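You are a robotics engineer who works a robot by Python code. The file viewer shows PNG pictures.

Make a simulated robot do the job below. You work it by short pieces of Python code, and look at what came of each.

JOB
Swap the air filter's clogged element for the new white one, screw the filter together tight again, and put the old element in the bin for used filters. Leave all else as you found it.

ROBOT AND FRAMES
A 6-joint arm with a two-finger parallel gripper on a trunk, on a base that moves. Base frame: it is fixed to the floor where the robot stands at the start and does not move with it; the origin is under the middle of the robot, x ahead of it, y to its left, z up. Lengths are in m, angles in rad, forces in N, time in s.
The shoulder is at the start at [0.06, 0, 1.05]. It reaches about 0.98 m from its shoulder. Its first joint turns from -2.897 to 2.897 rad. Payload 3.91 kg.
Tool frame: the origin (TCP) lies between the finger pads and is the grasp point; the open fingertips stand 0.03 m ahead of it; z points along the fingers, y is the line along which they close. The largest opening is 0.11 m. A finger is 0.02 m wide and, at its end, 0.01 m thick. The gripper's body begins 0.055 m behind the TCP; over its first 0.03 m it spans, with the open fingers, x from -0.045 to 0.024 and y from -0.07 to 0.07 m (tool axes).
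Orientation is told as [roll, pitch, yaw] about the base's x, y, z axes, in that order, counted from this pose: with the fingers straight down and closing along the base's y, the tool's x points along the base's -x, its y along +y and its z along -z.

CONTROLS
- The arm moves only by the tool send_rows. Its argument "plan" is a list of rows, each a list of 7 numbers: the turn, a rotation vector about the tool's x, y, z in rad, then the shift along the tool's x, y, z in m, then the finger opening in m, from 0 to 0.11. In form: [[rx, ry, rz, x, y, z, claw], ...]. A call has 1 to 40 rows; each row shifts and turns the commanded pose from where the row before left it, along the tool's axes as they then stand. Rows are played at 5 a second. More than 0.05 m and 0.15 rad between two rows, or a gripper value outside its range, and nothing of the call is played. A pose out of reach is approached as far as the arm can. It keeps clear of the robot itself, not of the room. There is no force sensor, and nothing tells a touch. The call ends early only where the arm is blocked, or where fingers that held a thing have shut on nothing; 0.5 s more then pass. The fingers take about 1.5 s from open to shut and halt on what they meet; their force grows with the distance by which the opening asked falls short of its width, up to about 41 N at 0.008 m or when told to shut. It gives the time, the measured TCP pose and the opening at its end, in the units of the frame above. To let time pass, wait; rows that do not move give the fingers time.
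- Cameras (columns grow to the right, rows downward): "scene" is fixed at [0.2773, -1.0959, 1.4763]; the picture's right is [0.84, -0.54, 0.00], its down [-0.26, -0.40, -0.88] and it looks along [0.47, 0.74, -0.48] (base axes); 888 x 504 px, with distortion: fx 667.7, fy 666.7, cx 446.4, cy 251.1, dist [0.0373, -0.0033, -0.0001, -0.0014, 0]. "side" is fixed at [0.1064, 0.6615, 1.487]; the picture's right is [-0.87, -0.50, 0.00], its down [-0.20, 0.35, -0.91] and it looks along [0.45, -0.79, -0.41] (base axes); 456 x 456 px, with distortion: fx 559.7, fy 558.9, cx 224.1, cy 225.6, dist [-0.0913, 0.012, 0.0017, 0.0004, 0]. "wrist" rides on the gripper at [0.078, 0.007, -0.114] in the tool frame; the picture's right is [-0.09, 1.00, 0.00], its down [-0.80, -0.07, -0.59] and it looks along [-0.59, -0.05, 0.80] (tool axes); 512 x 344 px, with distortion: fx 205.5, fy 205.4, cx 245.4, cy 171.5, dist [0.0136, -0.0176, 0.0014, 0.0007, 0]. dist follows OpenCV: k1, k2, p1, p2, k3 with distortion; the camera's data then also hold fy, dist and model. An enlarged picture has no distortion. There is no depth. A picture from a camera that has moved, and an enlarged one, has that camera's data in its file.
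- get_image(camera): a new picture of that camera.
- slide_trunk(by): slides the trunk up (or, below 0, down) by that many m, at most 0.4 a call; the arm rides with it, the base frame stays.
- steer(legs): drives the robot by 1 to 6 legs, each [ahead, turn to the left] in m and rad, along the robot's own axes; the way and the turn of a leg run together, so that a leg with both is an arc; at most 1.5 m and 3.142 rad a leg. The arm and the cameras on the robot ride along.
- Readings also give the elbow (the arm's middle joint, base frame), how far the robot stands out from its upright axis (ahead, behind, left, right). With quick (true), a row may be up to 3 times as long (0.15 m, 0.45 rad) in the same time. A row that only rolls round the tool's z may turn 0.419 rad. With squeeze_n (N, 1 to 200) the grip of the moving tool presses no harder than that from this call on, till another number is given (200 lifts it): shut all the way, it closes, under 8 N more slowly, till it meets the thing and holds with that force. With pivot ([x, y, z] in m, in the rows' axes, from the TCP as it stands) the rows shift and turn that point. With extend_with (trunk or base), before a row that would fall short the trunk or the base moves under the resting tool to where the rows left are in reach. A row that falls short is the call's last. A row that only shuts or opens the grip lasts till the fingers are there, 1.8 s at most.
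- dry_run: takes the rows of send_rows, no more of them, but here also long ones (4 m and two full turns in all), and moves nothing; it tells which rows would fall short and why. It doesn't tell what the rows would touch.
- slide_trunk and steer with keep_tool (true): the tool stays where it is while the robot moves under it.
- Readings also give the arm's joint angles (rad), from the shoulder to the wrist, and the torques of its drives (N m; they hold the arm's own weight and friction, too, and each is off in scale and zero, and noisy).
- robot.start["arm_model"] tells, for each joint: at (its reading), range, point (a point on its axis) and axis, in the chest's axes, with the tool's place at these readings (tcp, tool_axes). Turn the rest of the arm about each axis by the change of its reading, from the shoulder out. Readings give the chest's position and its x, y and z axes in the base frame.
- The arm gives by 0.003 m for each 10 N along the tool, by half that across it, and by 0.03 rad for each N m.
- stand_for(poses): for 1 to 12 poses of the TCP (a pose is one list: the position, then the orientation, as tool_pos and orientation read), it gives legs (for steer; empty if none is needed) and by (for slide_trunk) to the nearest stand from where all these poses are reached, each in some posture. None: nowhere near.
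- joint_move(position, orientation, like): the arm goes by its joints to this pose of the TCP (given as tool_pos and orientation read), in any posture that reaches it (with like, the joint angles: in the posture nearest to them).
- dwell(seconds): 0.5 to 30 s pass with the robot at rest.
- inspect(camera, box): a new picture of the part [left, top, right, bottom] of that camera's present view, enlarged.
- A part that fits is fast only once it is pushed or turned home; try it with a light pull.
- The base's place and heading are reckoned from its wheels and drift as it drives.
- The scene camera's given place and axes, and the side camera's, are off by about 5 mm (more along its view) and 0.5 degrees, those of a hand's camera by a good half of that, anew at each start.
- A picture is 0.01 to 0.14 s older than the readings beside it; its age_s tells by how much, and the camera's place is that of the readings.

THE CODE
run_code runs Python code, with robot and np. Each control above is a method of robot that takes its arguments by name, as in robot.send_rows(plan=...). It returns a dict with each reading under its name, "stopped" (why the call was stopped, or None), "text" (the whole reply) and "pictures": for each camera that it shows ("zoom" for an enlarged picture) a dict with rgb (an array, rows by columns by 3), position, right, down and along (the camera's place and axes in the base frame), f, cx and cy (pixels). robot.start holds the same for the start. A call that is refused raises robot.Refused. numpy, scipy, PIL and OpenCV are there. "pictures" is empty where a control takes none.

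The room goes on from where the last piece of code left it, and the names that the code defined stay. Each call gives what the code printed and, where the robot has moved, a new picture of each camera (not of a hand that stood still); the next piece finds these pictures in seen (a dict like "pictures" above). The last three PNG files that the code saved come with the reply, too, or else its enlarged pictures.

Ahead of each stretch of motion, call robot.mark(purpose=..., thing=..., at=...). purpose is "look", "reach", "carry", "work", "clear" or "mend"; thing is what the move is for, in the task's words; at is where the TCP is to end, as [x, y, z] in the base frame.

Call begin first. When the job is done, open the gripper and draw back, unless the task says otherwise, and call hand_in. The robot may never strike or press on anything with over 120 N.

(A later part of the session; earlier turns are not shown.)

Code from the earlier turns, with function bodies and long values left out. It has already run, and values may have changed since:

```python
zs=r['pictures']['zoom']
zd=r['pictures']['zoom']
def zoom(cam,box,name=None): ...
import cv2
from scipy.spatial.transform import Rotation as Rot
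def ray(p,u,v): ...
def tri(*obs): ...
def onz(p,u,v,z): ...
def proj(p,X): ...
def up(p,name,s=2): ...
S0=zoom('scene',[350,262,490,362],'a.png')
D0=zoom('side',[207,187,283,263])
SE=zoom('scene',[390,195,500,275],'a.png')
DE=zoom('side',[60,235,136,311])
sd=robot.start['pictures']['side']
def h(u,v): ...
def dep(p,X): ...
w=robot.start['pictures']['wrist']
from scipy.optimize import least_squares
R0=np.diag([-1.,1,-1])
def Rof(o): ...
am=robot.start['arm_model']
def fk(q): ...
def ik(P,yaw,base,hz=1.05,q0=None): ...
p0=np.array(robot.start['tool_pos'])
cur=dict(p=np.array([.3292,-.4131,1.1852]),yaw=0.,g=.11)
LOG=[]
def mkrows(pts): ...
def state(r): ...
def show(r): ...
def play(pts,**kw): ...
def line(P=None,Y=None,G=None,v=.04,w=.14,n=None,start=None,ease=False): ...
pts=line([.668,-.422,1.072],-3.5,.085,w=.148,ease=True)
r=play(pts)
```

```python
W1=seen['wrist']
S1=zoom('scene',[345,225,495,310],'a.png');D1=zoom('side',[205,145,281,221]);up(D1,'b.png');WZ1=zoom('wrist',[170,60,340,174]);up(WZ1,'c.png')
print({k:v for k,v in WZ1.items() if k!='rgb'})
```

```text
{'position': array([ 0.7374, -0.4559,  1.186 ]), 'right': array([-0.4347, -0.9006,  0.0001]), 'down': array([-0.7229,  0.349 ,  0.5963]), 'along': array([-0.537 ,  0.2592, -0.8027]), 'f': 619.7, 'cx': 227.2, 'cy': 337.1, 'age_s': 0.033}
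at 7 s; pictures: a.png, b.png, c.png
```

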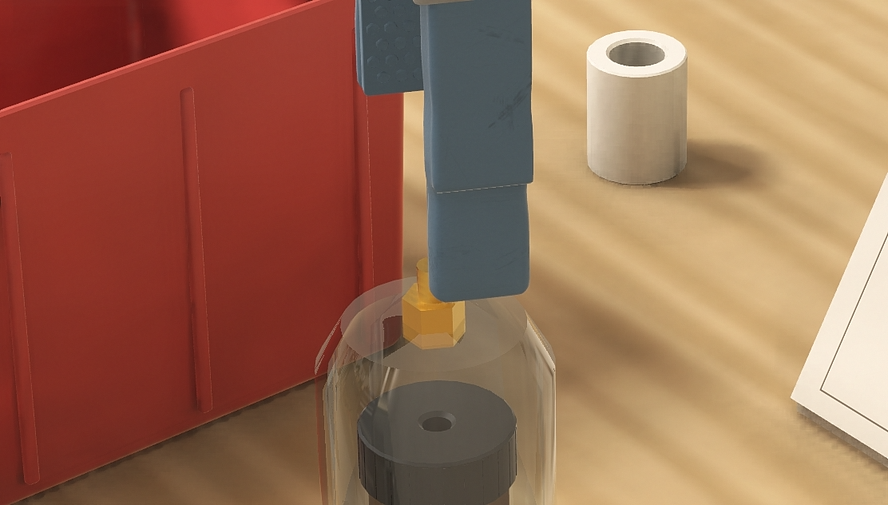

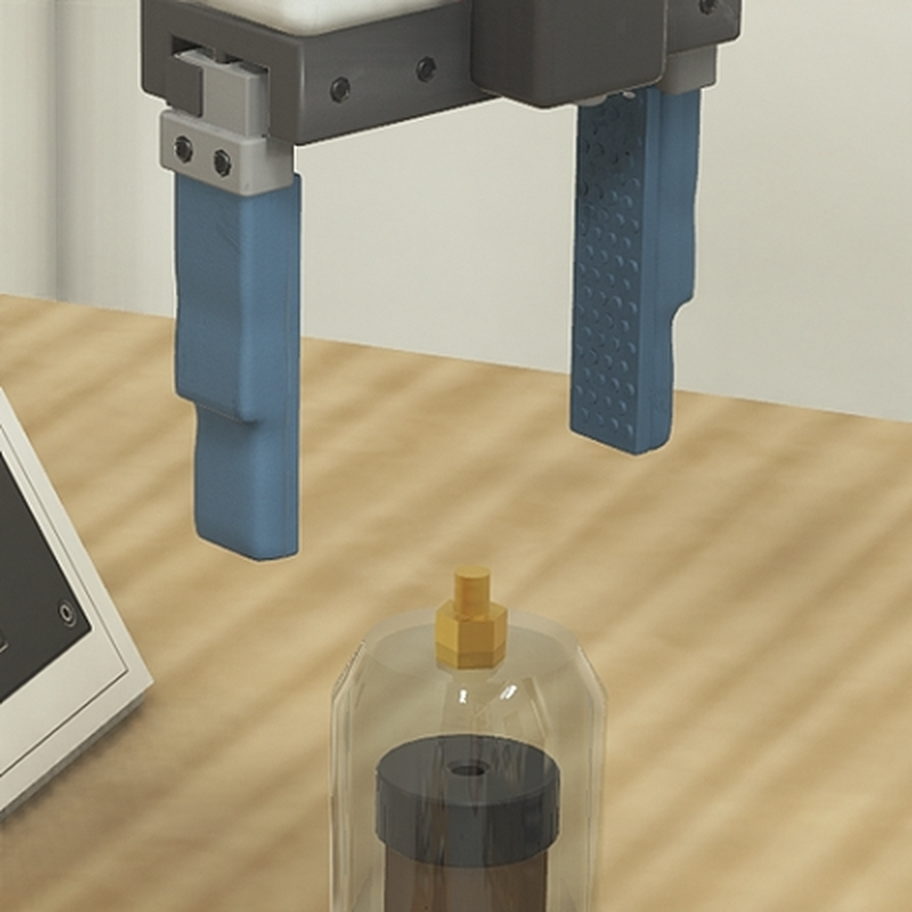

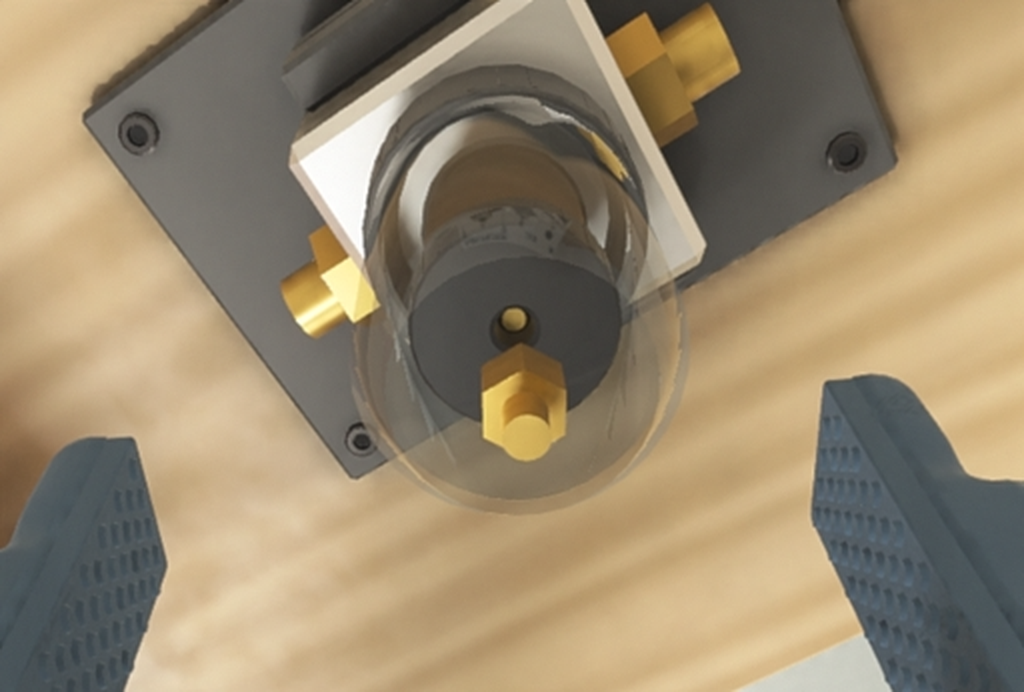

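```python
def toolpose(r):
    p,R=fk(r['joint angles']);return state(r),R
Rw_list=[]
for pp,Rr in ((robot.start['pictures']['wrist'],fk(robot.start['joint angles'])[1]),(WZ1,toolpose(LOG[0][1])[1])):
    Rw_list.append(Rr.T@np.stack([pp['right'],pp['down'],pp['along']],1))
print(Rw_list)
RW=Rot.from_matrix(np.array(Rw_list)).mean().as_matrix();PW=np.array([.078,.007,-.114])
def camfix(kind,p,e,tp=None):
    q=dict(p)
    if kind=='wrist':
        R=tp[1]@RW@Rot.from_rotvec(e[3:]).as_matrix();pos=tp[0]+tp[1]@(PW+e[:3])
    else:
        R=np.stack([p['right'],p['down'],p['along']],1)@Rot.from_rotvec(e[3:]).as_matrix();pos=np.array(p['position'])+e[:3]
    q.update(position=pos,right=R[:,0],down=R[:,1],along=R[:,2]);return q
TP={1:toolpose(LOG[0][1])}
OBS=[] # kind,pic,poseid,point,uv,sigma
def ob(kind,pic,pid,pt,uv,s=1.): OBS.append((kind,{k:v for k,v in pic.items() if k!='rgb'},pid,pt,np.array(uv,float),s))
hw=.0425
for pt,uv in [((.01,-hw,.03),(134,438)),((-.01,-hw,.03),(168,565)),((.01,hw,.03),(825,381)),((-.01,hw,.03),(812,518))]: ob('wrist',WZ1,1,pt,h(*uv),1.5)
for pt,uv in [((-.01,-hw,.03),(299,553)),((.01,hw,.03),(570,429)),((-.01,hw,.03),(637,455))]: ob('side',D1,1,pt,h(*uv))
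for pt,uv in [((-.01,-hw,.03),(367,95)),((0,hw+.01,.03),(483,299))]: ob('scene',S1,1,pt,uv,2.5)
ob('scene',S0,None,'tip',(434,37));ob('side',D0,None,'tip',h(450,67));ob('wrist',WZ1,1,'tip',h(527,438),.7)
ob('scene',S0,None,'nut',(438,172));ob('side',D0,None,'nut',h(445,264));ob('wrist',WZ1,1,'nut',h(516,330),1)
ob('scene',zs,None,'s1',(262,304));ob('side',zd,None,'s1',(245,422));ob('wrist',WZ1,1,'s1',h(361,440))
ob('scene',zs,None,'s2',(444,464));ob('side',zd,None,'s2',(344,298));ob('wrist',WZ1,1,'s2',h(847,153))
ob('scene',zs,None,'s3',(609,372));
ob('wrist',WZ1,1,'s4',h(137,134))
ob('scene',SE,None,'E',(492,245));ob('side',DE,None,'E',h(366,405))
ob('scene',SE,None,'Eb',(492.5,360),2);ob('side',DE,None,'Eb',h(384,588),2)
PTS=dict(s1=[.611,-.355,.859],s2=[.629,-.503,.858],s3=[.73,-.49,.858],s4=[.71,-.34,.858],E=[.908,-.141,.891],Eb=[.908,-.141,.851],tip=[.668,-.422,1.025],nut=[.668,-.422,.983])
def bundle(verbose=True):
    global CE,PT,TPc
    names=list(PTS);pids=list(TP)
    def unpack(x):
        ce=dict(scene=x[:6],side=x[6:12],wrist=x[12:18]);k=18
        pt={n:x[k+3*i:k+3*i+3] for i,n in enumerate(names)};k+=3*len(names)
        te={n:x[k+6*i:k+6*i+6] for i,n in enumerate(pids)}
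        tp={n:(TP[n][0]+te[n][:3],TP[n][1]@Rot.from_rotvec(te[n][3:]).as_matrix()) for n in pids}
        return ce,pt,te,tp
    def f(x,v=False):
        ce,pt,te,tp=unpack(x);res=[]
        for kind,pic,pid,P,uv,s in OBS:
            c=camfix(kind,pic,ce[kind],tp.get(pid));X=pt[P] if isinstance(P,str) else tp[pid][0]+tp[pid][1]@np.array(P)
            e=proj(c,X)-uv;res+=list(e/s)
            if v and np.abs(e/s).max()>1.5: print('  res',kind,pid,P,e)
        for k,(a,b) in dict(scene=(.005,.008),side=(.005,.008),wrist=(.003,.005)).items(): res+=list(ce[k][:3]/a)+list(ce[k][3:]/b)
        for n in pids: res+=list(te[n][:3]/.0004)+list(te[n][3:]/.001)
        res+=list((pt['tip'][:2]-pt['nut'][:2])/.0001)+list((pt['E'][:2]-pt['Eb'][:2])/.0001)+[(pt['s1'][2]-pt[k][2])/.0001 for k in('s2','s3','s4')]
        return np.array(res)
    x0=np.r_[np.zeros(18),np.concatenate([PTS[n] for n in names]),np.zeros(6*len(pids))]
    s=least_squares(f,x0,x_scale=.001,loss='soft_l1',f_scale=2);CE,PT,_,TPc=unpack(s.x);f(s.x,True)
    sd_=np.sqrt(np.diag(np.linalg.pinv(s.jac.T@s.jac)))
    print('cost',s.cost,CE)
    for i,n in enumerate(names): print(n,PT[n],sd_[18+3*i:21+3*i])
bundle()
```

```text
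[array([[-0.088 , -0.8015, -0.5913],
       [ 0.9961, -0.0708, -0.0522],
       [-0.    , -0.5937,  0.8047]]), array([[-0.0889, -0.8008, -0.5923],
       [ 0.9961, -0.0706, -0.0541],
       [ 0.0015, -0.5947,  0.8039]])]
  res wrist 1 (-0.01, -0.0425, 0.03) [1.4219 2.6946]
  res side 1 (-0.01, -0.0425, 0.03) [ 2.4913 -0.4329]
  res side 1 (0.01, 0.0425, 0.03) [-1.9052 -0.0224]
cost 16.80581219707947 {'scene': array([ 0.0047,  0.0092, -0.0053, -0.0032, -0.001 ,  0.001 ]), 'side': array([-0.0052, -0.0049,  0.0004, -0.0028,  0.0033, -0.0042]), 'wrist': array([-0.0041, -0.004 ,  0.0016,  0.001 ,  0.0023, -0.0007])}
s1 [ 0.6045 -0.3593  0.859 ] [0.0008 0.0009 0.0009]
s2 [ 0.621  -0.5057  0.859 ] [0.0008 0.0009 0.0009]
s3 [ 0.719  -0.4946  0.859 ] [0.0012 0.0011 0.0009]
s4 [ 0.7013 -0.3485  0.859 ] [0.0009 0.001  0.0009]
E [ 0.8996 -0.1469  0.8887] [0.0016 0.0016 0.0015]
Eb [ 0.8996 -0.1469  0.8492] [0.0016 0.0016 0.0017]
tip [ 0.6612 -0.4271  1.0247] [0.0005 0.0005 0.0005]
nut [ 0.6612 -0.4271  0.9831] [0.0005 0.0005 0.0006]
at 7 s; pictures: none, as the robot has not moved
```

```python
off=cur['p']-state(r); off[2]=0
A=np.r_[PT['tip'][:2],0]+off
a=line(A+[0,0,1.04],n=2); b=line(A+[0,0,.98],G=.072,n=3,start=a[-1])
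r=play(a+b); TP[2]=toolpose(r)
S2=zoom('scene',[345,265,495,350],'a.png');D2=zoom('side',[207,177,283,253]);up(D2,'b.png');WZ2=zoom('wrist',[170,80,340,194]);up(WZ2,'c.png')
```

```text
t 8.3 stop None | cmd [ 0.6625 -0.427   0.98  ] -3.5 | meas [ 0.6628 -0.4276  0.98  ] [0.0, -0.001, 2.782] | fk [ 0.6636 -0.4279  0.9797] | w 0.0724 
   q [0.724, 0.747, 0.0, 1.292, -0.002, 1.107, 2.779] tau [0.4, -31.31, 0.81, -4.84, 0.06, 0.08, 0.05] [-0.475, 0.135]
at 8 s; pictures: scene, wrist, side, a.png, b.png, c.png
```

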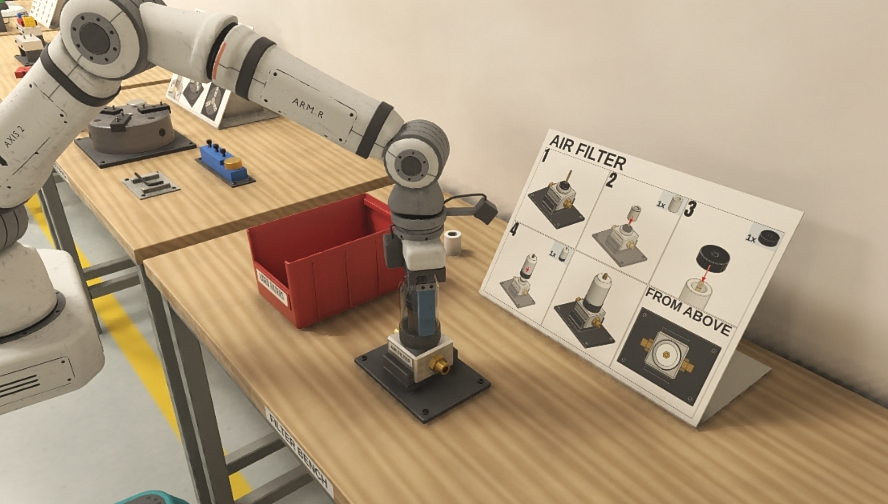

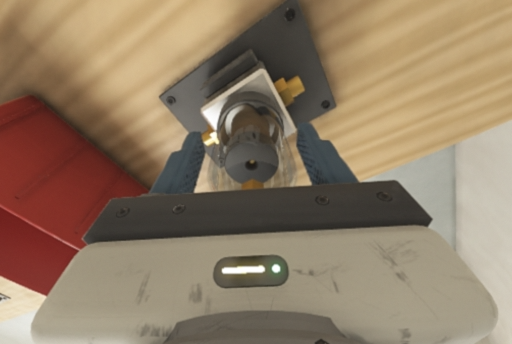

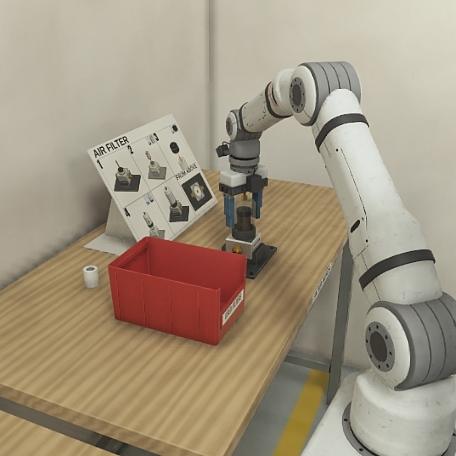

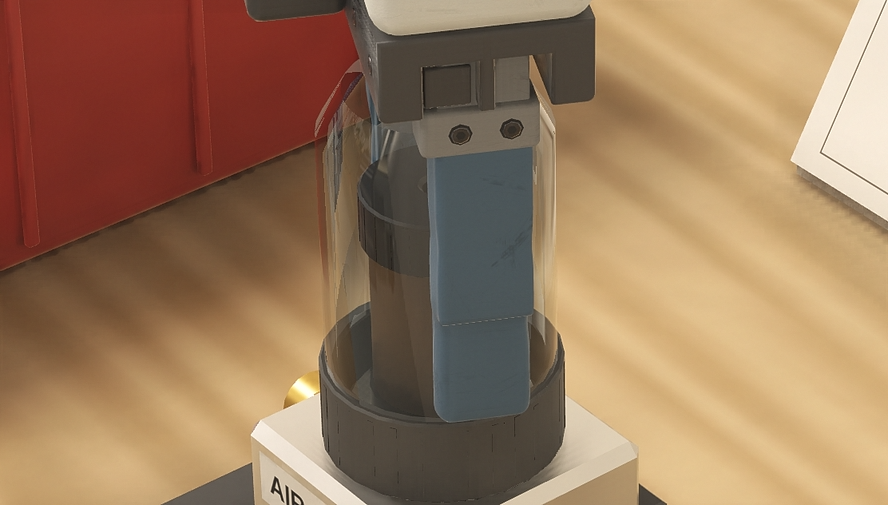

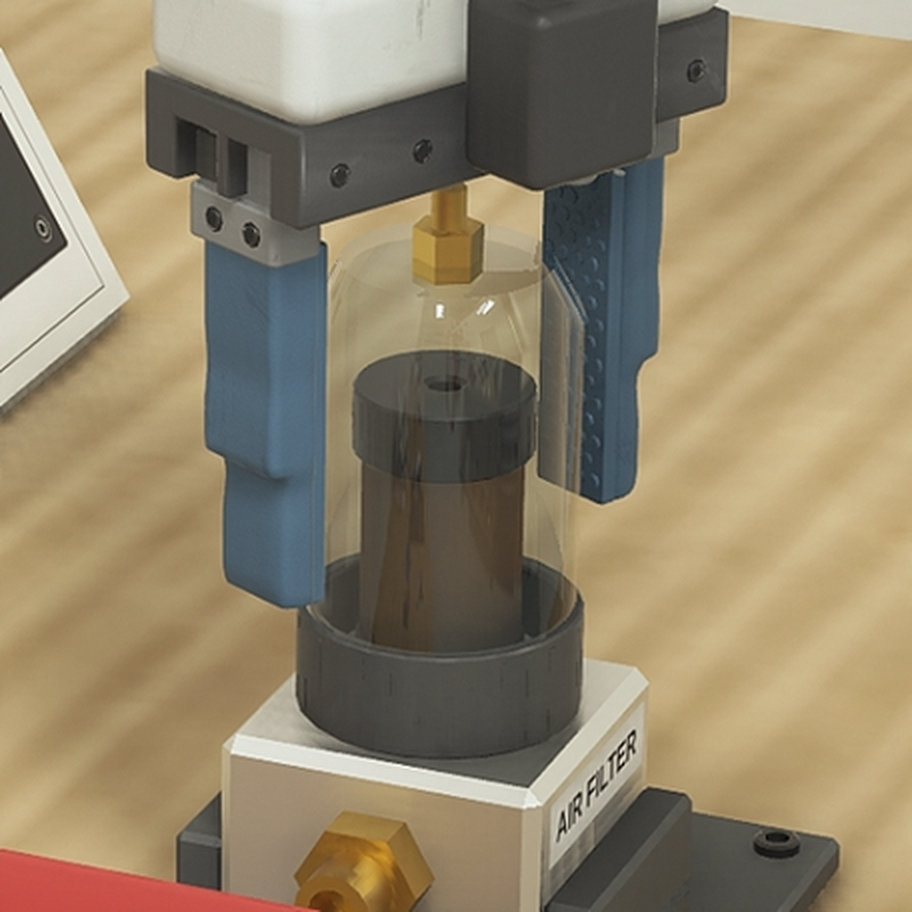

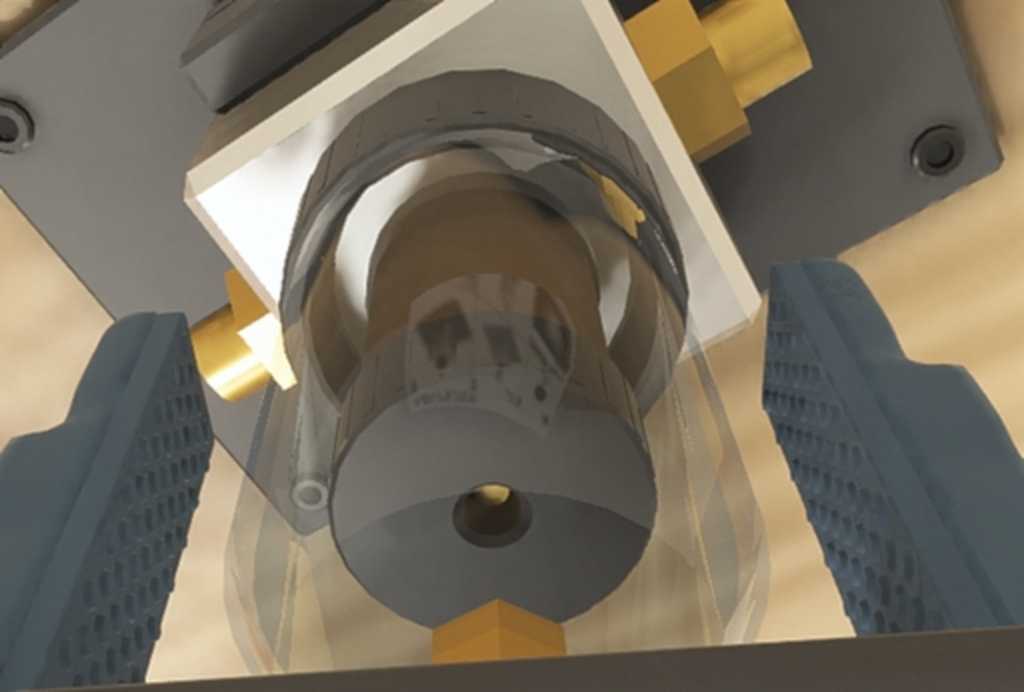

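```python
hw=.036
for pt,uv in [((.01,-hw,.03),(185,313)),((-.01,-hw,.03),(214,440)),((.01,hw,.03),(772,265)),((-.01,hw,.03),(763,400))]: ob('wrist',WZ2,2,pt,h(*uv),1.5)
for pt,uv in [((-.01,-hw,.03),(323,601)),((.01,hw,.03),(538,477)),((-.01,hw,.03),(603,504))]: ob('side',D2,2,pt,h(*uv))
ob('scene',S2,2,(0,hw+.01,.03),(483,420),2.5)
ob('wrist',WZ2,2,'nut',h(492.5,514));ob('wrist',WZ2,2,'s1',h(310,495));ob('wrist',WZ2,2,'s2',h(939,152));ob('wrist',WZ2,2,'s4',h(4,128),2)
for i,o in enumerate(OBS):
    if not isinstance(o[3],str):
        P=list(o[3]);P[1]+=np.sign(P[1])*.0008;OBS[i]=o[:3]+(tuple(P),)+o[4:]
bundle();print(TPc[1][0],TPc[2][0])
```

```text
res side 2 (-0.01, np.float64(-0.0368), 0.03) [ 1.7471 -0.5056]
cost 15.26148544155975 {'scene': array([ 0.0052,  0.0061, -0.0052, -0.0021, -0.0029,  0.0004]), 'side': array([-0.0051, -0.0027, -0.0007, -0.0014,  0.0042, -0.0038]), 'wrist': array([-0.0028, -0.0039, -0.0009,  0.0004,  0.0027, -0.0009])}
s1 [ 0.6045 -0.3593  0.8589] [0.0006 0.0007 0.0006]
s2 [ 0.6211 -0.5065  0.8588] [0.0006 0.0006 0.0006]
s3 [ 0.7193 -0.4951  0.8589] [0.001  0.001  0.0006]
s4 [ 0.702  -0.3484  0.8589] [0.0007 0.0008 0.0006]
E [ 0.8995 -0.1465  0.8891] [0.0014 0.0014 0.0013]
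Eb [ 0.8995 -0.1465  0.8495] [0.0014 0.0014 0.0015]
tip [ 0.6613 -0.4275  1.0248] [0.0004 0.0004 0.0004]
nut [ 0.6613 -0.4275  0.9829] [0.0004 0.0004 0.0004]
[ 0.6668 -0.4223  1.0721] [ 0.6634 -0.4277  0.9797]
at 8 s; pictures: none, as the robot has not moved
```

```python
A=np.array([.6611,-.4272,0])
r=play([(A+[0,0,.98],-3.5,.06),(A+[0,0,.98],-3.5,.0)])
Dg=zoom('side',[207,177,283,253]);Sg=zoom('scene',[345,275,495,360]);Wg=zoom('wrist',[170,80,340,194]);TP[3]=toolpose(r)
robot.mark(purpose='work',thing='filter bowl',at=list(A+[0,0,.982]))
a=line(Y=-3.35,n=2);b=line(A+[0,0,.9805],Y=-1.95,start=a[-1])
r=play(a+b);TP[4]=toolpose(r)
S4=zoom('scene',[345,275,495,360],'a.png');D4=zoom('side',[207,177,283,253]);up(D4,'b.png');WZ4=zoom('wrist',[150,60,360,201]);up(WZ4,'c.png')
```

```text
t 9.6 stop None | cmd [ 0.6611 -0.4272  0.98  ] -3.5 | meas [ 0.6609 -0.4279  0.9818] [0.0, -0.001, 2.782] | fk [ 0.6615 -0.4278  0.9805] | w 0.0544 
   q [0.726, 0.742, 0.0, 1.299, -0.002, 1.105, 2.777] tau [0.26, -30.37, 0.67, -4.92, -0.02, 0.02, 0.06] [-0.475, 0.135]
t 12.4 stop None | cmd [ 0.6611 -0.4272  0.9805] -1.95 | meas [ 0.6608 -0.4262  0.9807] [0.0, -0.004, -1.95] | fk [ 0.6617 -0.4267  0.9813] | w 0.0544 
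   q [0.724, 0.737, 0.0, 1.306, -0.003, 1.098, 1.227] tau [0.23, -26.91, 0.69, -3.06, 0.05, 0.6, -0.06] [-0.475, 0.135]
at 12 s; pictures: scene, wrist, side, a.png, b.png, c.png
```

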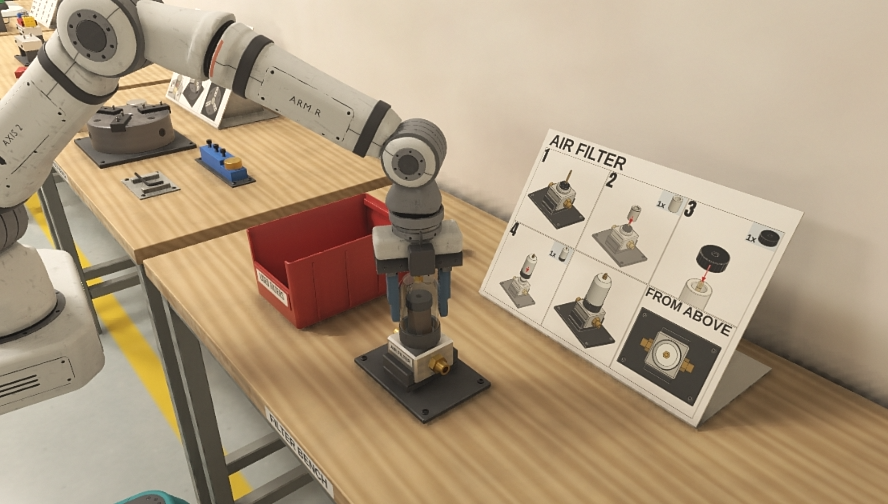

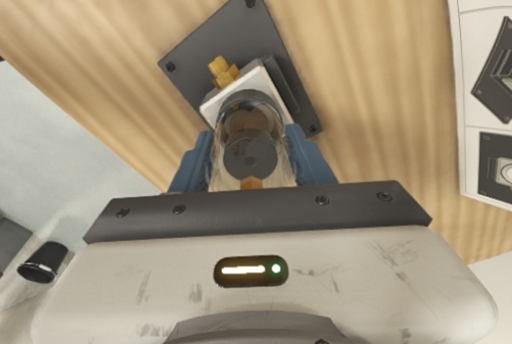

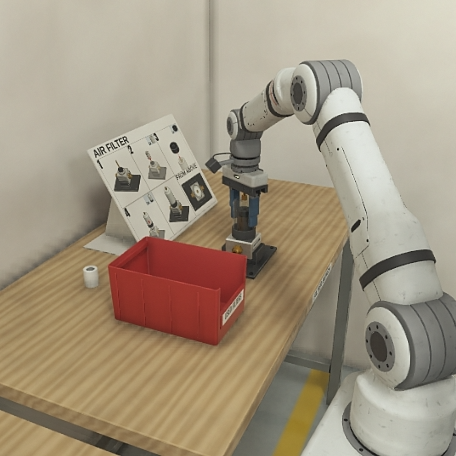

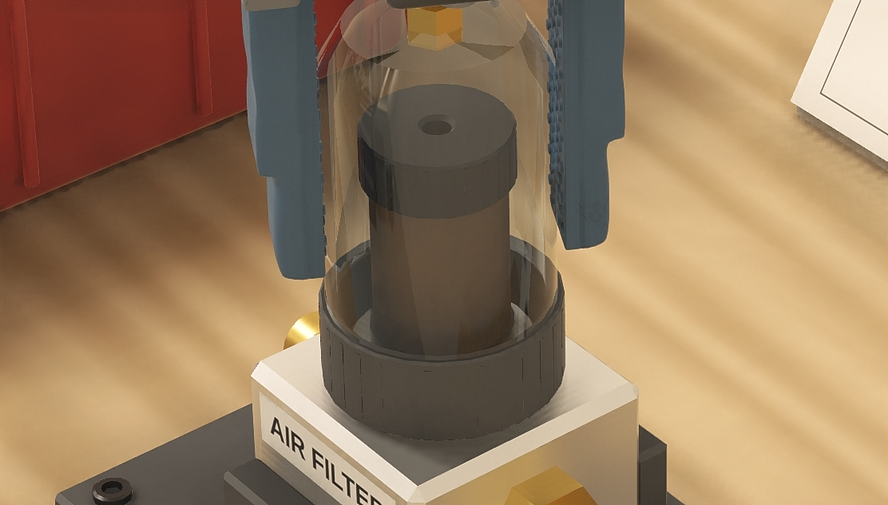

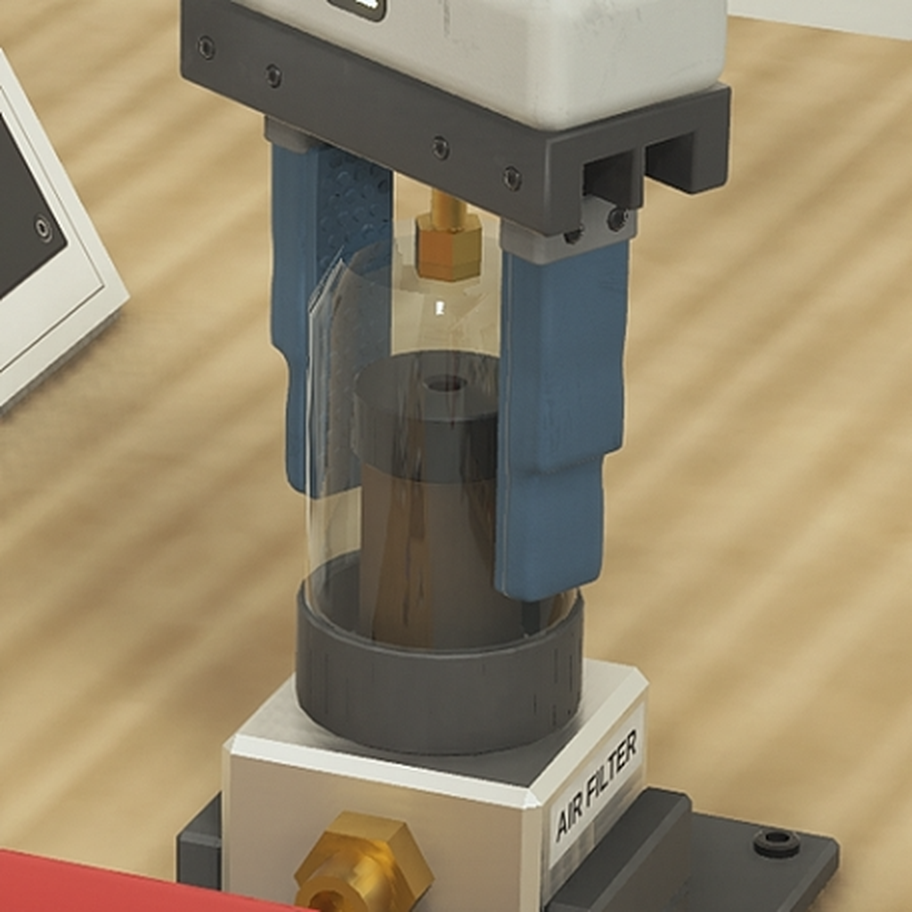

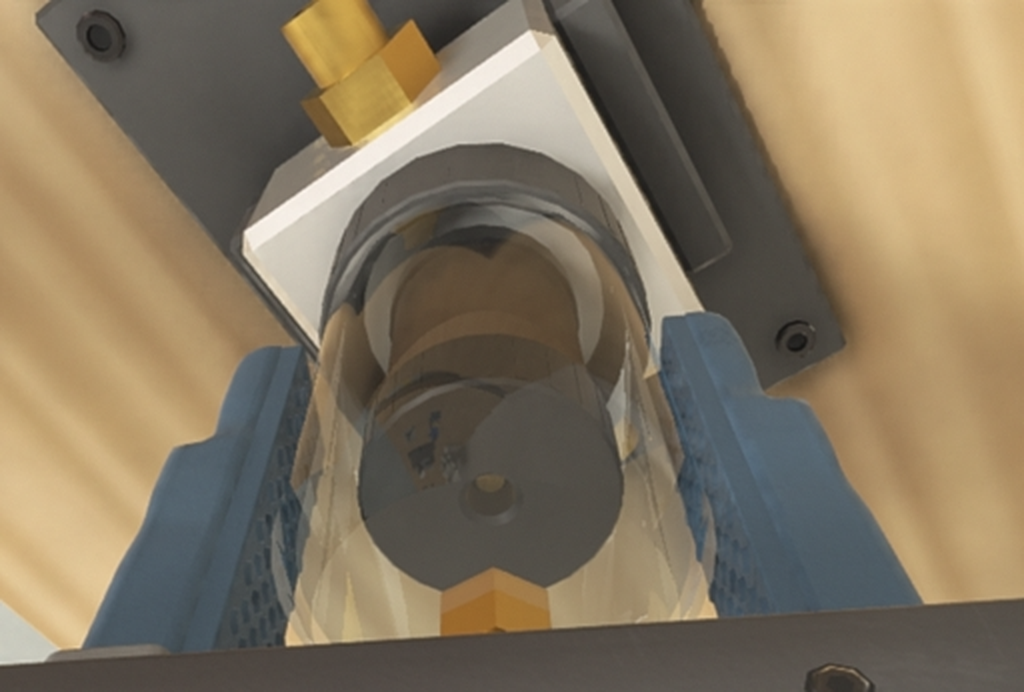

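```python
def shift(a,b,box,m=30):
    l,t,rr,bb=box
    ga=cv2.cvtColor(a['rgb'],cv2.COLOR_RGB2GRAY).astype(np.float32);gb=cv2.cvtColor(b['rgb'],cv2.COLOR_RGB2GRAY).astype(np.float32)
    s=4;T=cv2.resize(ga[t:bb,l:rr],None,fx=s,fy=s,interpolation=cv2.INTER_CUBIC)
    t0=max(0,t-m);l0=max(0,l-4)
    I=cv2.resize(gb[t0:bb+m,l0:rr+4],None,fx=s,fy=s,interpolation=cv2.INTER_CUBIC)
    _,v,_,loc=cv2.minMaxLoc(cv2.matchTemplate(I,T,cv2.TM_CCOEFF_NORMED))
    du,dv=loc[0]/s+l0-l,loc[1]/s+t0-t
    k=(proj(a,[.668,-.422,.94])-proj(a,[.668,-.422,.93]))[1]/10
    return dict(du=du,dv=dv,mm_up=round(dv/k,2),score=round(v,2))
print(shift(Dg,D4,(185,312,255,385)))
robot.mark(purpose='work',thing='filter bowl',at=list(A+[0,0,.984]))
a=line(A+[0,0,.9818],Y=-1.65,w=.15);b=line(A+[0,0,.9842],Y=2.2,start=a[-1],w=.25)
r=play(a+b);TP[5]=toolpose(r)
S5=zoom('scene',[345,275,495,360],'a.png');D5=zoom('side',[207,177,283,253]);up(D5,'b.png');WZ5=zoom('wrist',[150,60,360,201]);up(WZ5,'c.png')
print(shift(Dg,D5,(185,312,255,385)))
```

```text
{'du': -4.0, 'dv': -1.0, 'mm_up': np.float64(0.44), 'score': 0.95}
t 16.3 stop None | cmd [ 0.6611 -0.4272  0.9842] 2.2 | meas [ 0.6624 -0.4271  0.9839] [-0.001, -0.004, 2.198] | fk [ 0.6622 -0.4278  0.9832] | w 0.0544 
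   q [0.726, 0.74, 0.0, 1.295, 0.0, 1.11, -2.923] tau [-0.86, -28.4, 0.3, -4.3, 0.56, 0.16, -0.03] [-0.475, 0.135]
{'du': -4.0, 'dv': -0.75, 'mm_up': np.float64(0.33), 'score': 0.8}
at 16 s; pictures: scene, wrist, side, a.png, b.png, c.png
```

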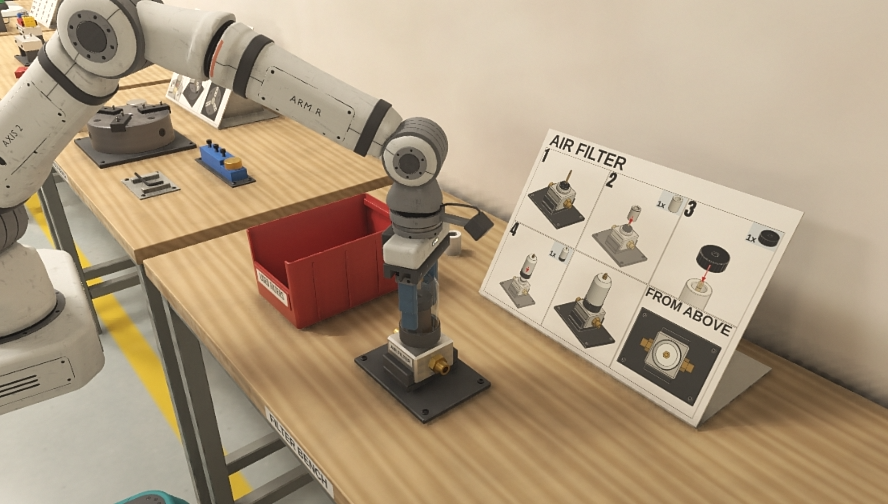

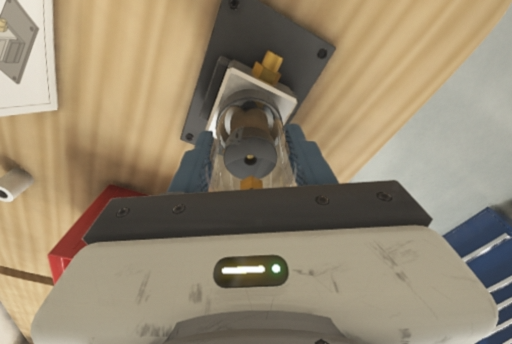

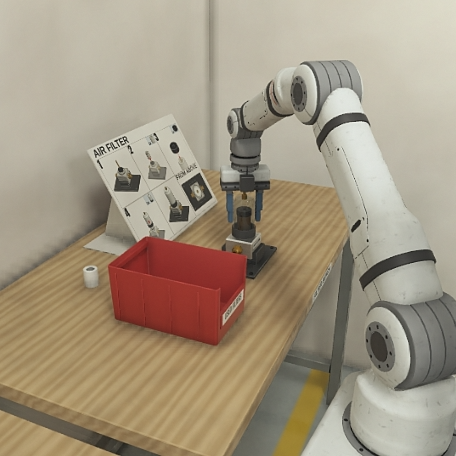

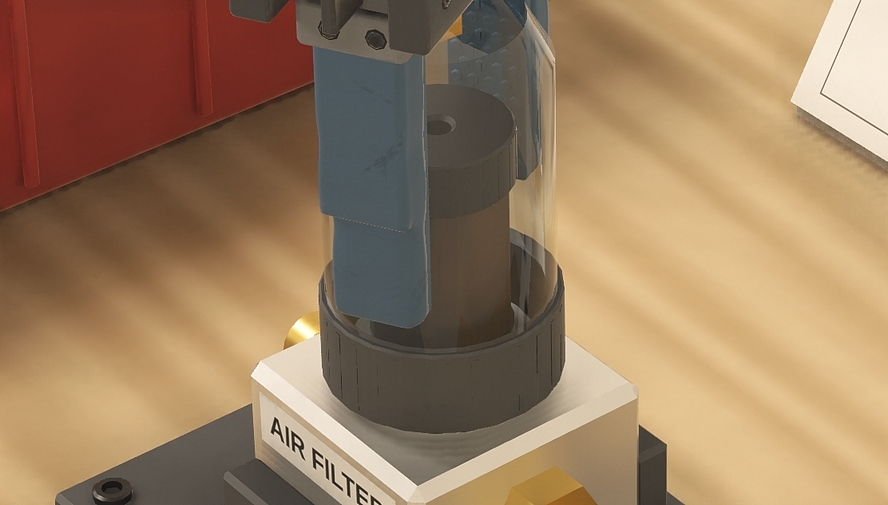

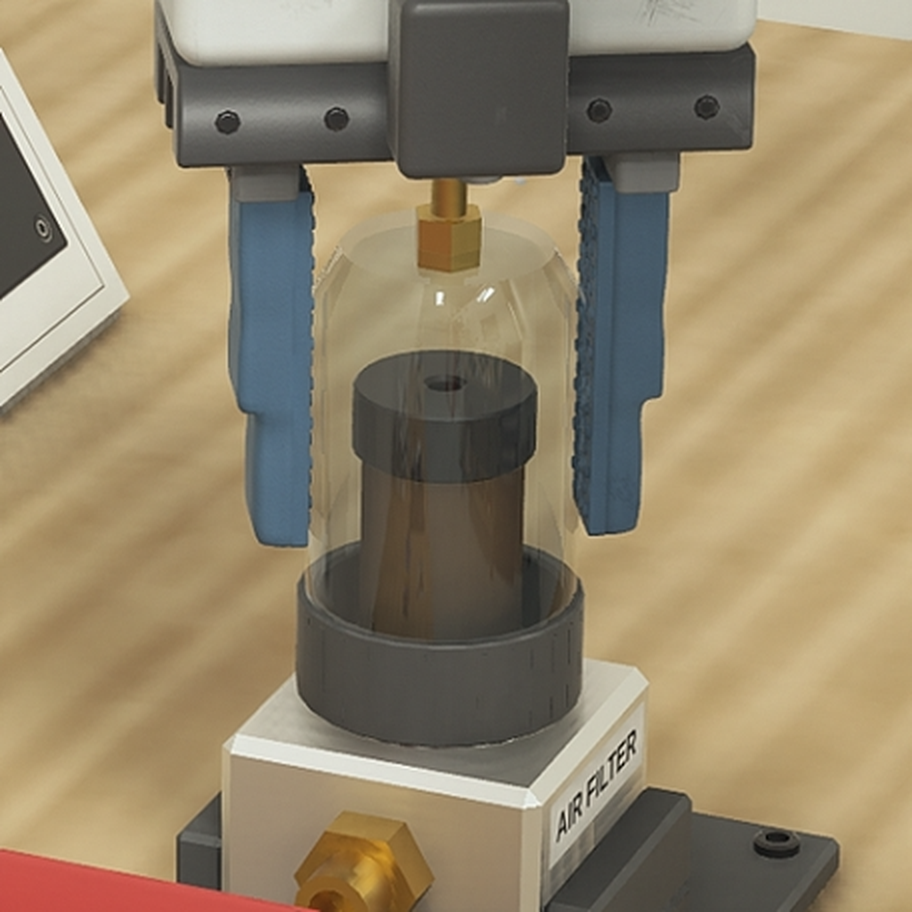

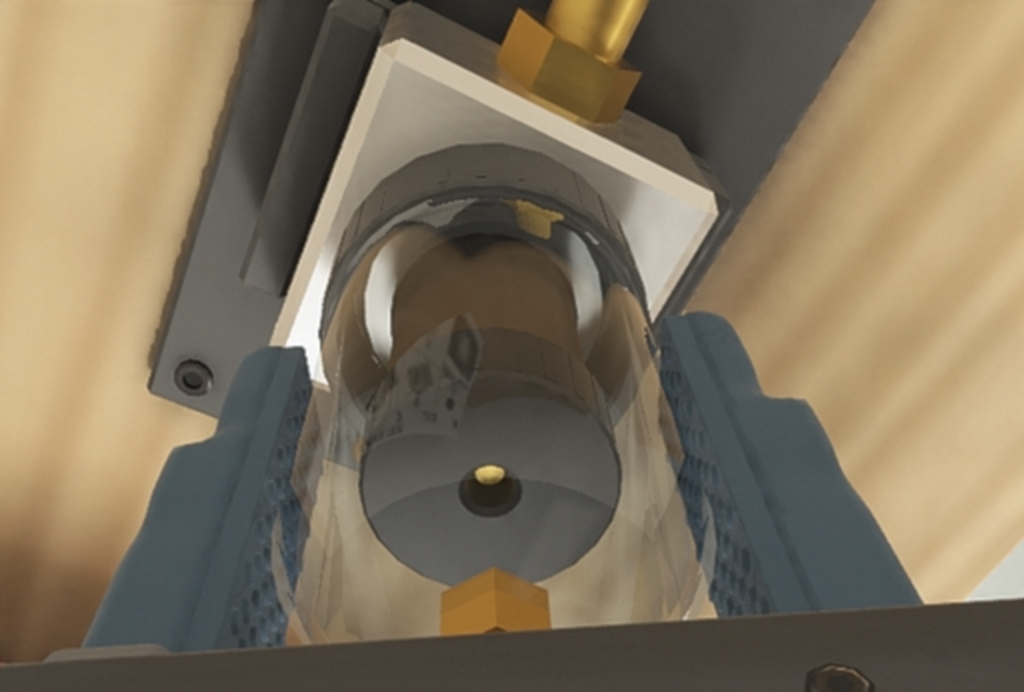

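```python
A=np.array([.6616,-.4274,0])
robot.mark(purpose='work',thing='filter bowl',at=list(A+[0,0,.987]))
z=.9832
a=[(A+[0,0,z],2.2,.066)];a+=[a[0]];b=line(Y=-3.5,w=.41,start=a[-1]);c=[(A+[0,0,z],-3.5,0.)]
r=play(a+b+c);z0=state(r)[2];D6=zoom('side',[207,177,283,253])
k=.003/(2*np.pi)
for Y in (-1.2,0.5,2.2):
    a=line(A+[0,0,z0+.002+k*(cur['yaw']+.14+3.5)],Y=cur['yaw']+.14,n=1)
    b=line(A+[0,0,z0+.002+k*(Y+3.5)],Y=Y,w=.26,start=a[-1])
    r=play(a+b);ex=state(r)[2]-(z0+k*(Y+3.5));print('above thread line',ex)
    if ex>.0012: break
S7=zoom('scene',[345,275,495,360],'a.png');D7=zoom('side',[207,177,283,253]);up(D7,'b.png');WZ7=zoom('wrist',[150,60,360,201]);up(WZ7,'c.png');TP[7]=toolpose(r)
```

```text
t 21.0 stop None | cmd [ 0.6616 -0.4274  0.9832] -3.5 | meas [ 0.6604 -0.4274  0.9827] [0.0, -0.001, 2.783] | fk [ 0.6618 -0.4276  0.9821] | w 0.0541 
   q [0.726, 0.738, 0.0, 1.302, 0.0, 1.101, 2.775] tau [-0.33, -30.54, 0.68, -5.17, 0.06, 0.03, 0.04] [-0.475, 0.135]
t 23.4 stop None | cmd [ 0.6616 -0.4274  0.9852] -1.2 | meas [ 0.6613 -0.4268  0.9829] [0.001, -0.002, -1.199] | fk [ 0.6612 -0.4277  0.9833] | w 0.0541 
   q [0.726, 0.735, 0.0, 1.304, -0.002, 1.101, 0.475] tau [-1.22, -32.11, 0.56, -5.31, 0.61, 0.17, 0.01] [-0.475, 0.135]
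above thread line 0.0001396352434599457
t 25.3 stop None | cmd [ 0.6616 -0.4274  0.986 ] 0.5 | meas [ 0.6618 -0.4279  0.9832] [0.002, 0.0, 0.504] | fk [ 0.661  -0.4282  0.9846] | w 0.0541 
   q [0.728, 0.733, 0.0, 1.304, 0.002, 1.101, -1.23] tau [0.28, -32.6, 0.21, -5.28, -0.09, 0.56, 0.01] [-0.475, 0.135]
above thread line 0.000615776067453444
t 27.1 stop None | cmd [ 0.6616 -0.4274  0.9868] 2.2 | meas [ 0.661  -0.4275  0.9841] [0.0, -0.001, 2.201] | fk [ 0.6615 -0.4272  0.9847] | w 0.0541 
   q [0.726, 0.735, 0.0, 1.3, 0.0, 1.108, -2.925] tau [0.08, -32.99, -0.2, -5.41, 0.06, -0.08, 0.06] [-0.475, 0.135]
above thread line -9.41972392666246e-05
at 27 s; pictures: scene, wrist, side, a.png, b.png, c.png
```

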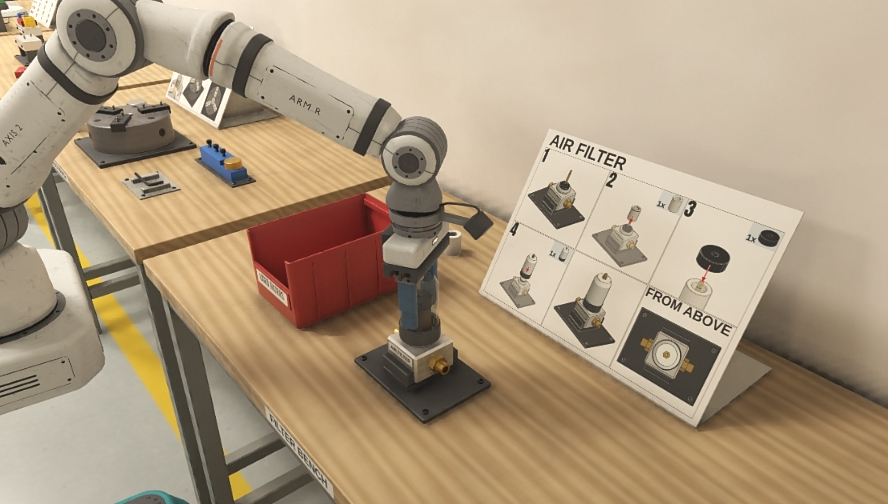

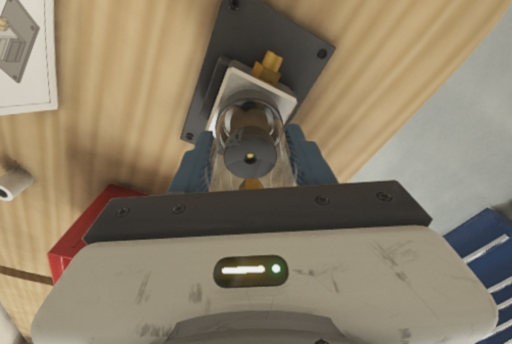

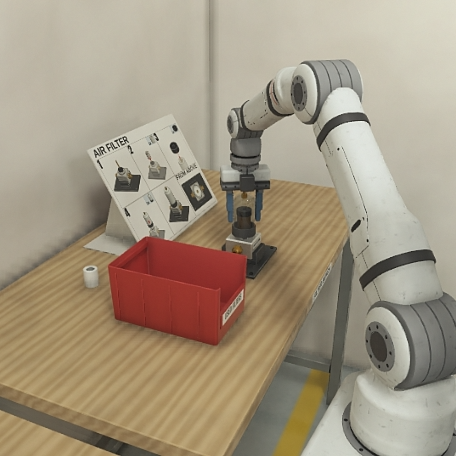

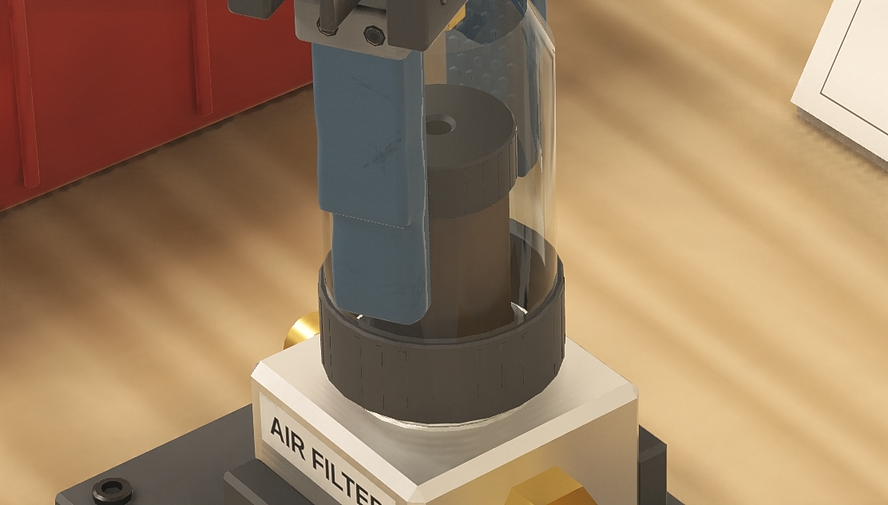

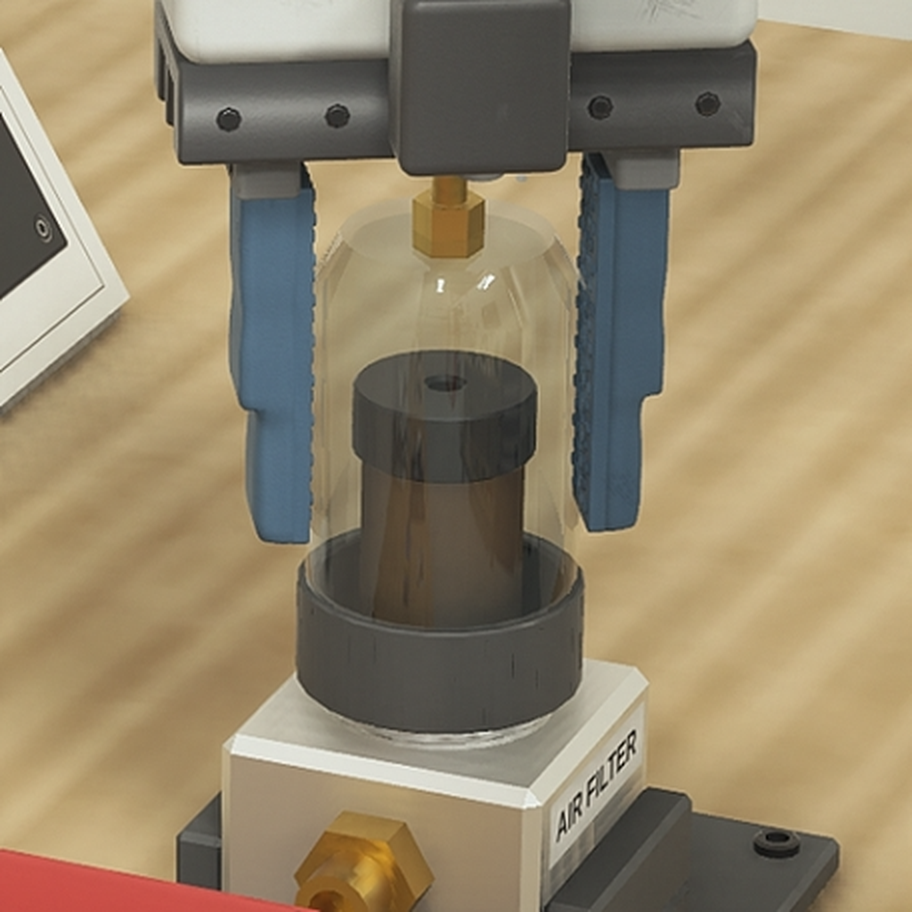

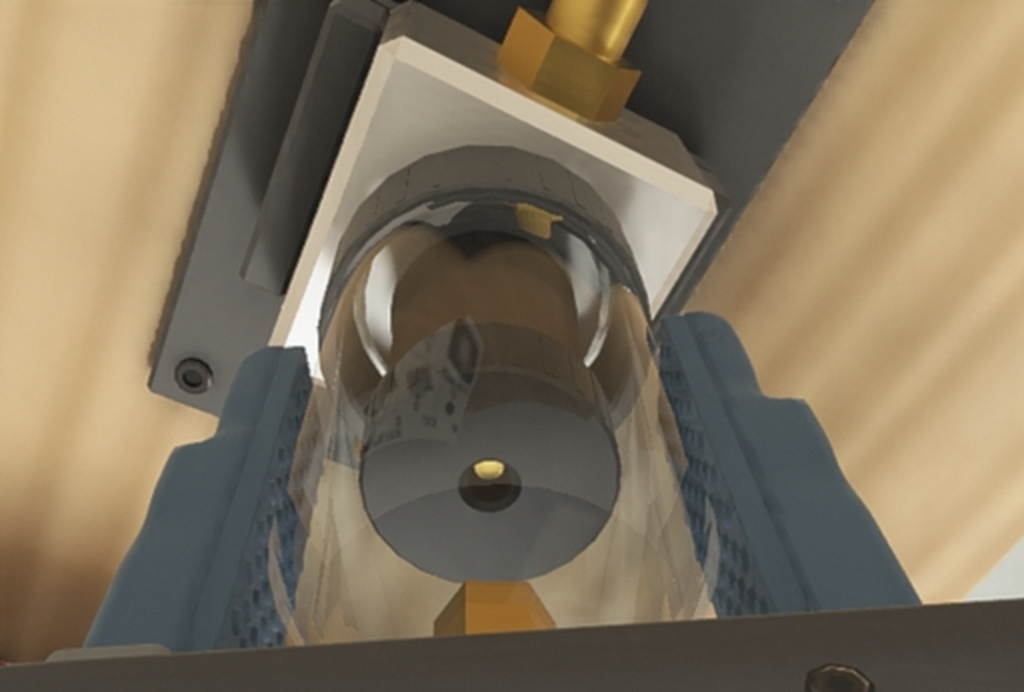

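```python
A=np.array([.6614,-.4275,0])
robot.mark(purpose='work',thing='filter bowl',at=list(A+[0,0,.99]))
z=.986
a=[(A+[0,0,z],2.2,.066)];b=line(Y=-3.5,w=.41,start=a[-1]);c=[(A+[0,0,z],-3.5,0.)]
r=play(a+a+b+c);z0=state(r)[2];D8=zoom('side',[207,177,283,253]);WZ8=zoom('wrist',[150,60,360,201]);TP[8]=toolpose(r)
for Y in (-1.9,0.0,2.2):
    a=line(A+[0,0,z0+.003+k*(cur['yaw']+.14+3.5)],Y=cur['yaw']+.14,n=1)
    b=line(A+[0,0,z0+.003+k*(Y+3.5)],Y=Y,w=.26,start=a[-1])
    r=play(a+b);ex=state(r)[2]-(z0+k*(Y+3.5));print('above thread line',ex)
    if ex>.0014: break
S9=zoom('scene',[345,275,495,360],'a.png');D9=zoom('side',[207,177,283,253]);up(D9,'b.png');WZ9=zoom('wrist',[150,60,360,201]);up(WZ9,'c.png');TP[9]=toolpose(r)
```

```text
t 32.2 stop None | cmd [ 0.6614 -0.4275  0.986 ] -3.5 | meas [ 0.661  -0.4268  0.9839] [-0.003, -0.003, 2.778] | fk [ 0.6611 -0.4282  0.9838] | w 0.0537 
   q [0.728, 0.738, 0.0, 1.297, 0.002, 1.11, 2.779] tau [0.15, -30.67, 0.33, -5.02, 0.03, 0.03, 0.04] [-0.475, 0.135]
t 34.1 stop None | cmd [ 0.6614 -0.4275  0.9876] -1.9 | meas [ 0.6604 -0.4283  0.9846] [-0.001, 0.0, -1.902] | fk [ 0.6607 -0.4285  0.9851] | w 0.0537 
   q [0.728, 0.737, 0.0, 1.295, 0.0, 1.114, 1.175] tau [0.79, -30.42, 0.48, -5.96, -0.14, 0.04, 0.08] [-0.475, 0.135]
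above thread line 0.000577335442416893
t 36.1 stop None | cmd [ 0.6614 -0.4275  0.9885] 0.0 | meas [ 0.6612 -0.4275  0.9858] [-0.004, -0.006, 0.004] | fk [ 0.6614 -0.4273  0.9861] | w 0.0537 
   q [0.726, 0.728, 0.0, 1.309, 0.0, 1.096, -0.73] tau [0.36, -31.11, 0.56, -5.01, 0.15, 0.61, 0.07] [-0.475, 0.135]
above thread line 0.0005966854134652477
t 38.3 stop None | cmd [ 0.6614 -0.4275  0.9895] 2.2 | meas [ 0.6612 -0.4271  0.9864] [0.003, -0.004, 2.196] | fk [ 0.661  -0.4273  0.987 ] | w 0.0537 
   q [0.726, 0.733, 0.0, 1.297, -0.002, 1.115, -2.922] tau [0.06, -30.83, 0.14, -5.92, 0.08, 0.13, 0.06] [-0.475, 0.135]
above thread line 0.0005004090409330697
at 38 s; pictures: scene, wrist, side, a.png, b.png, c.png
```

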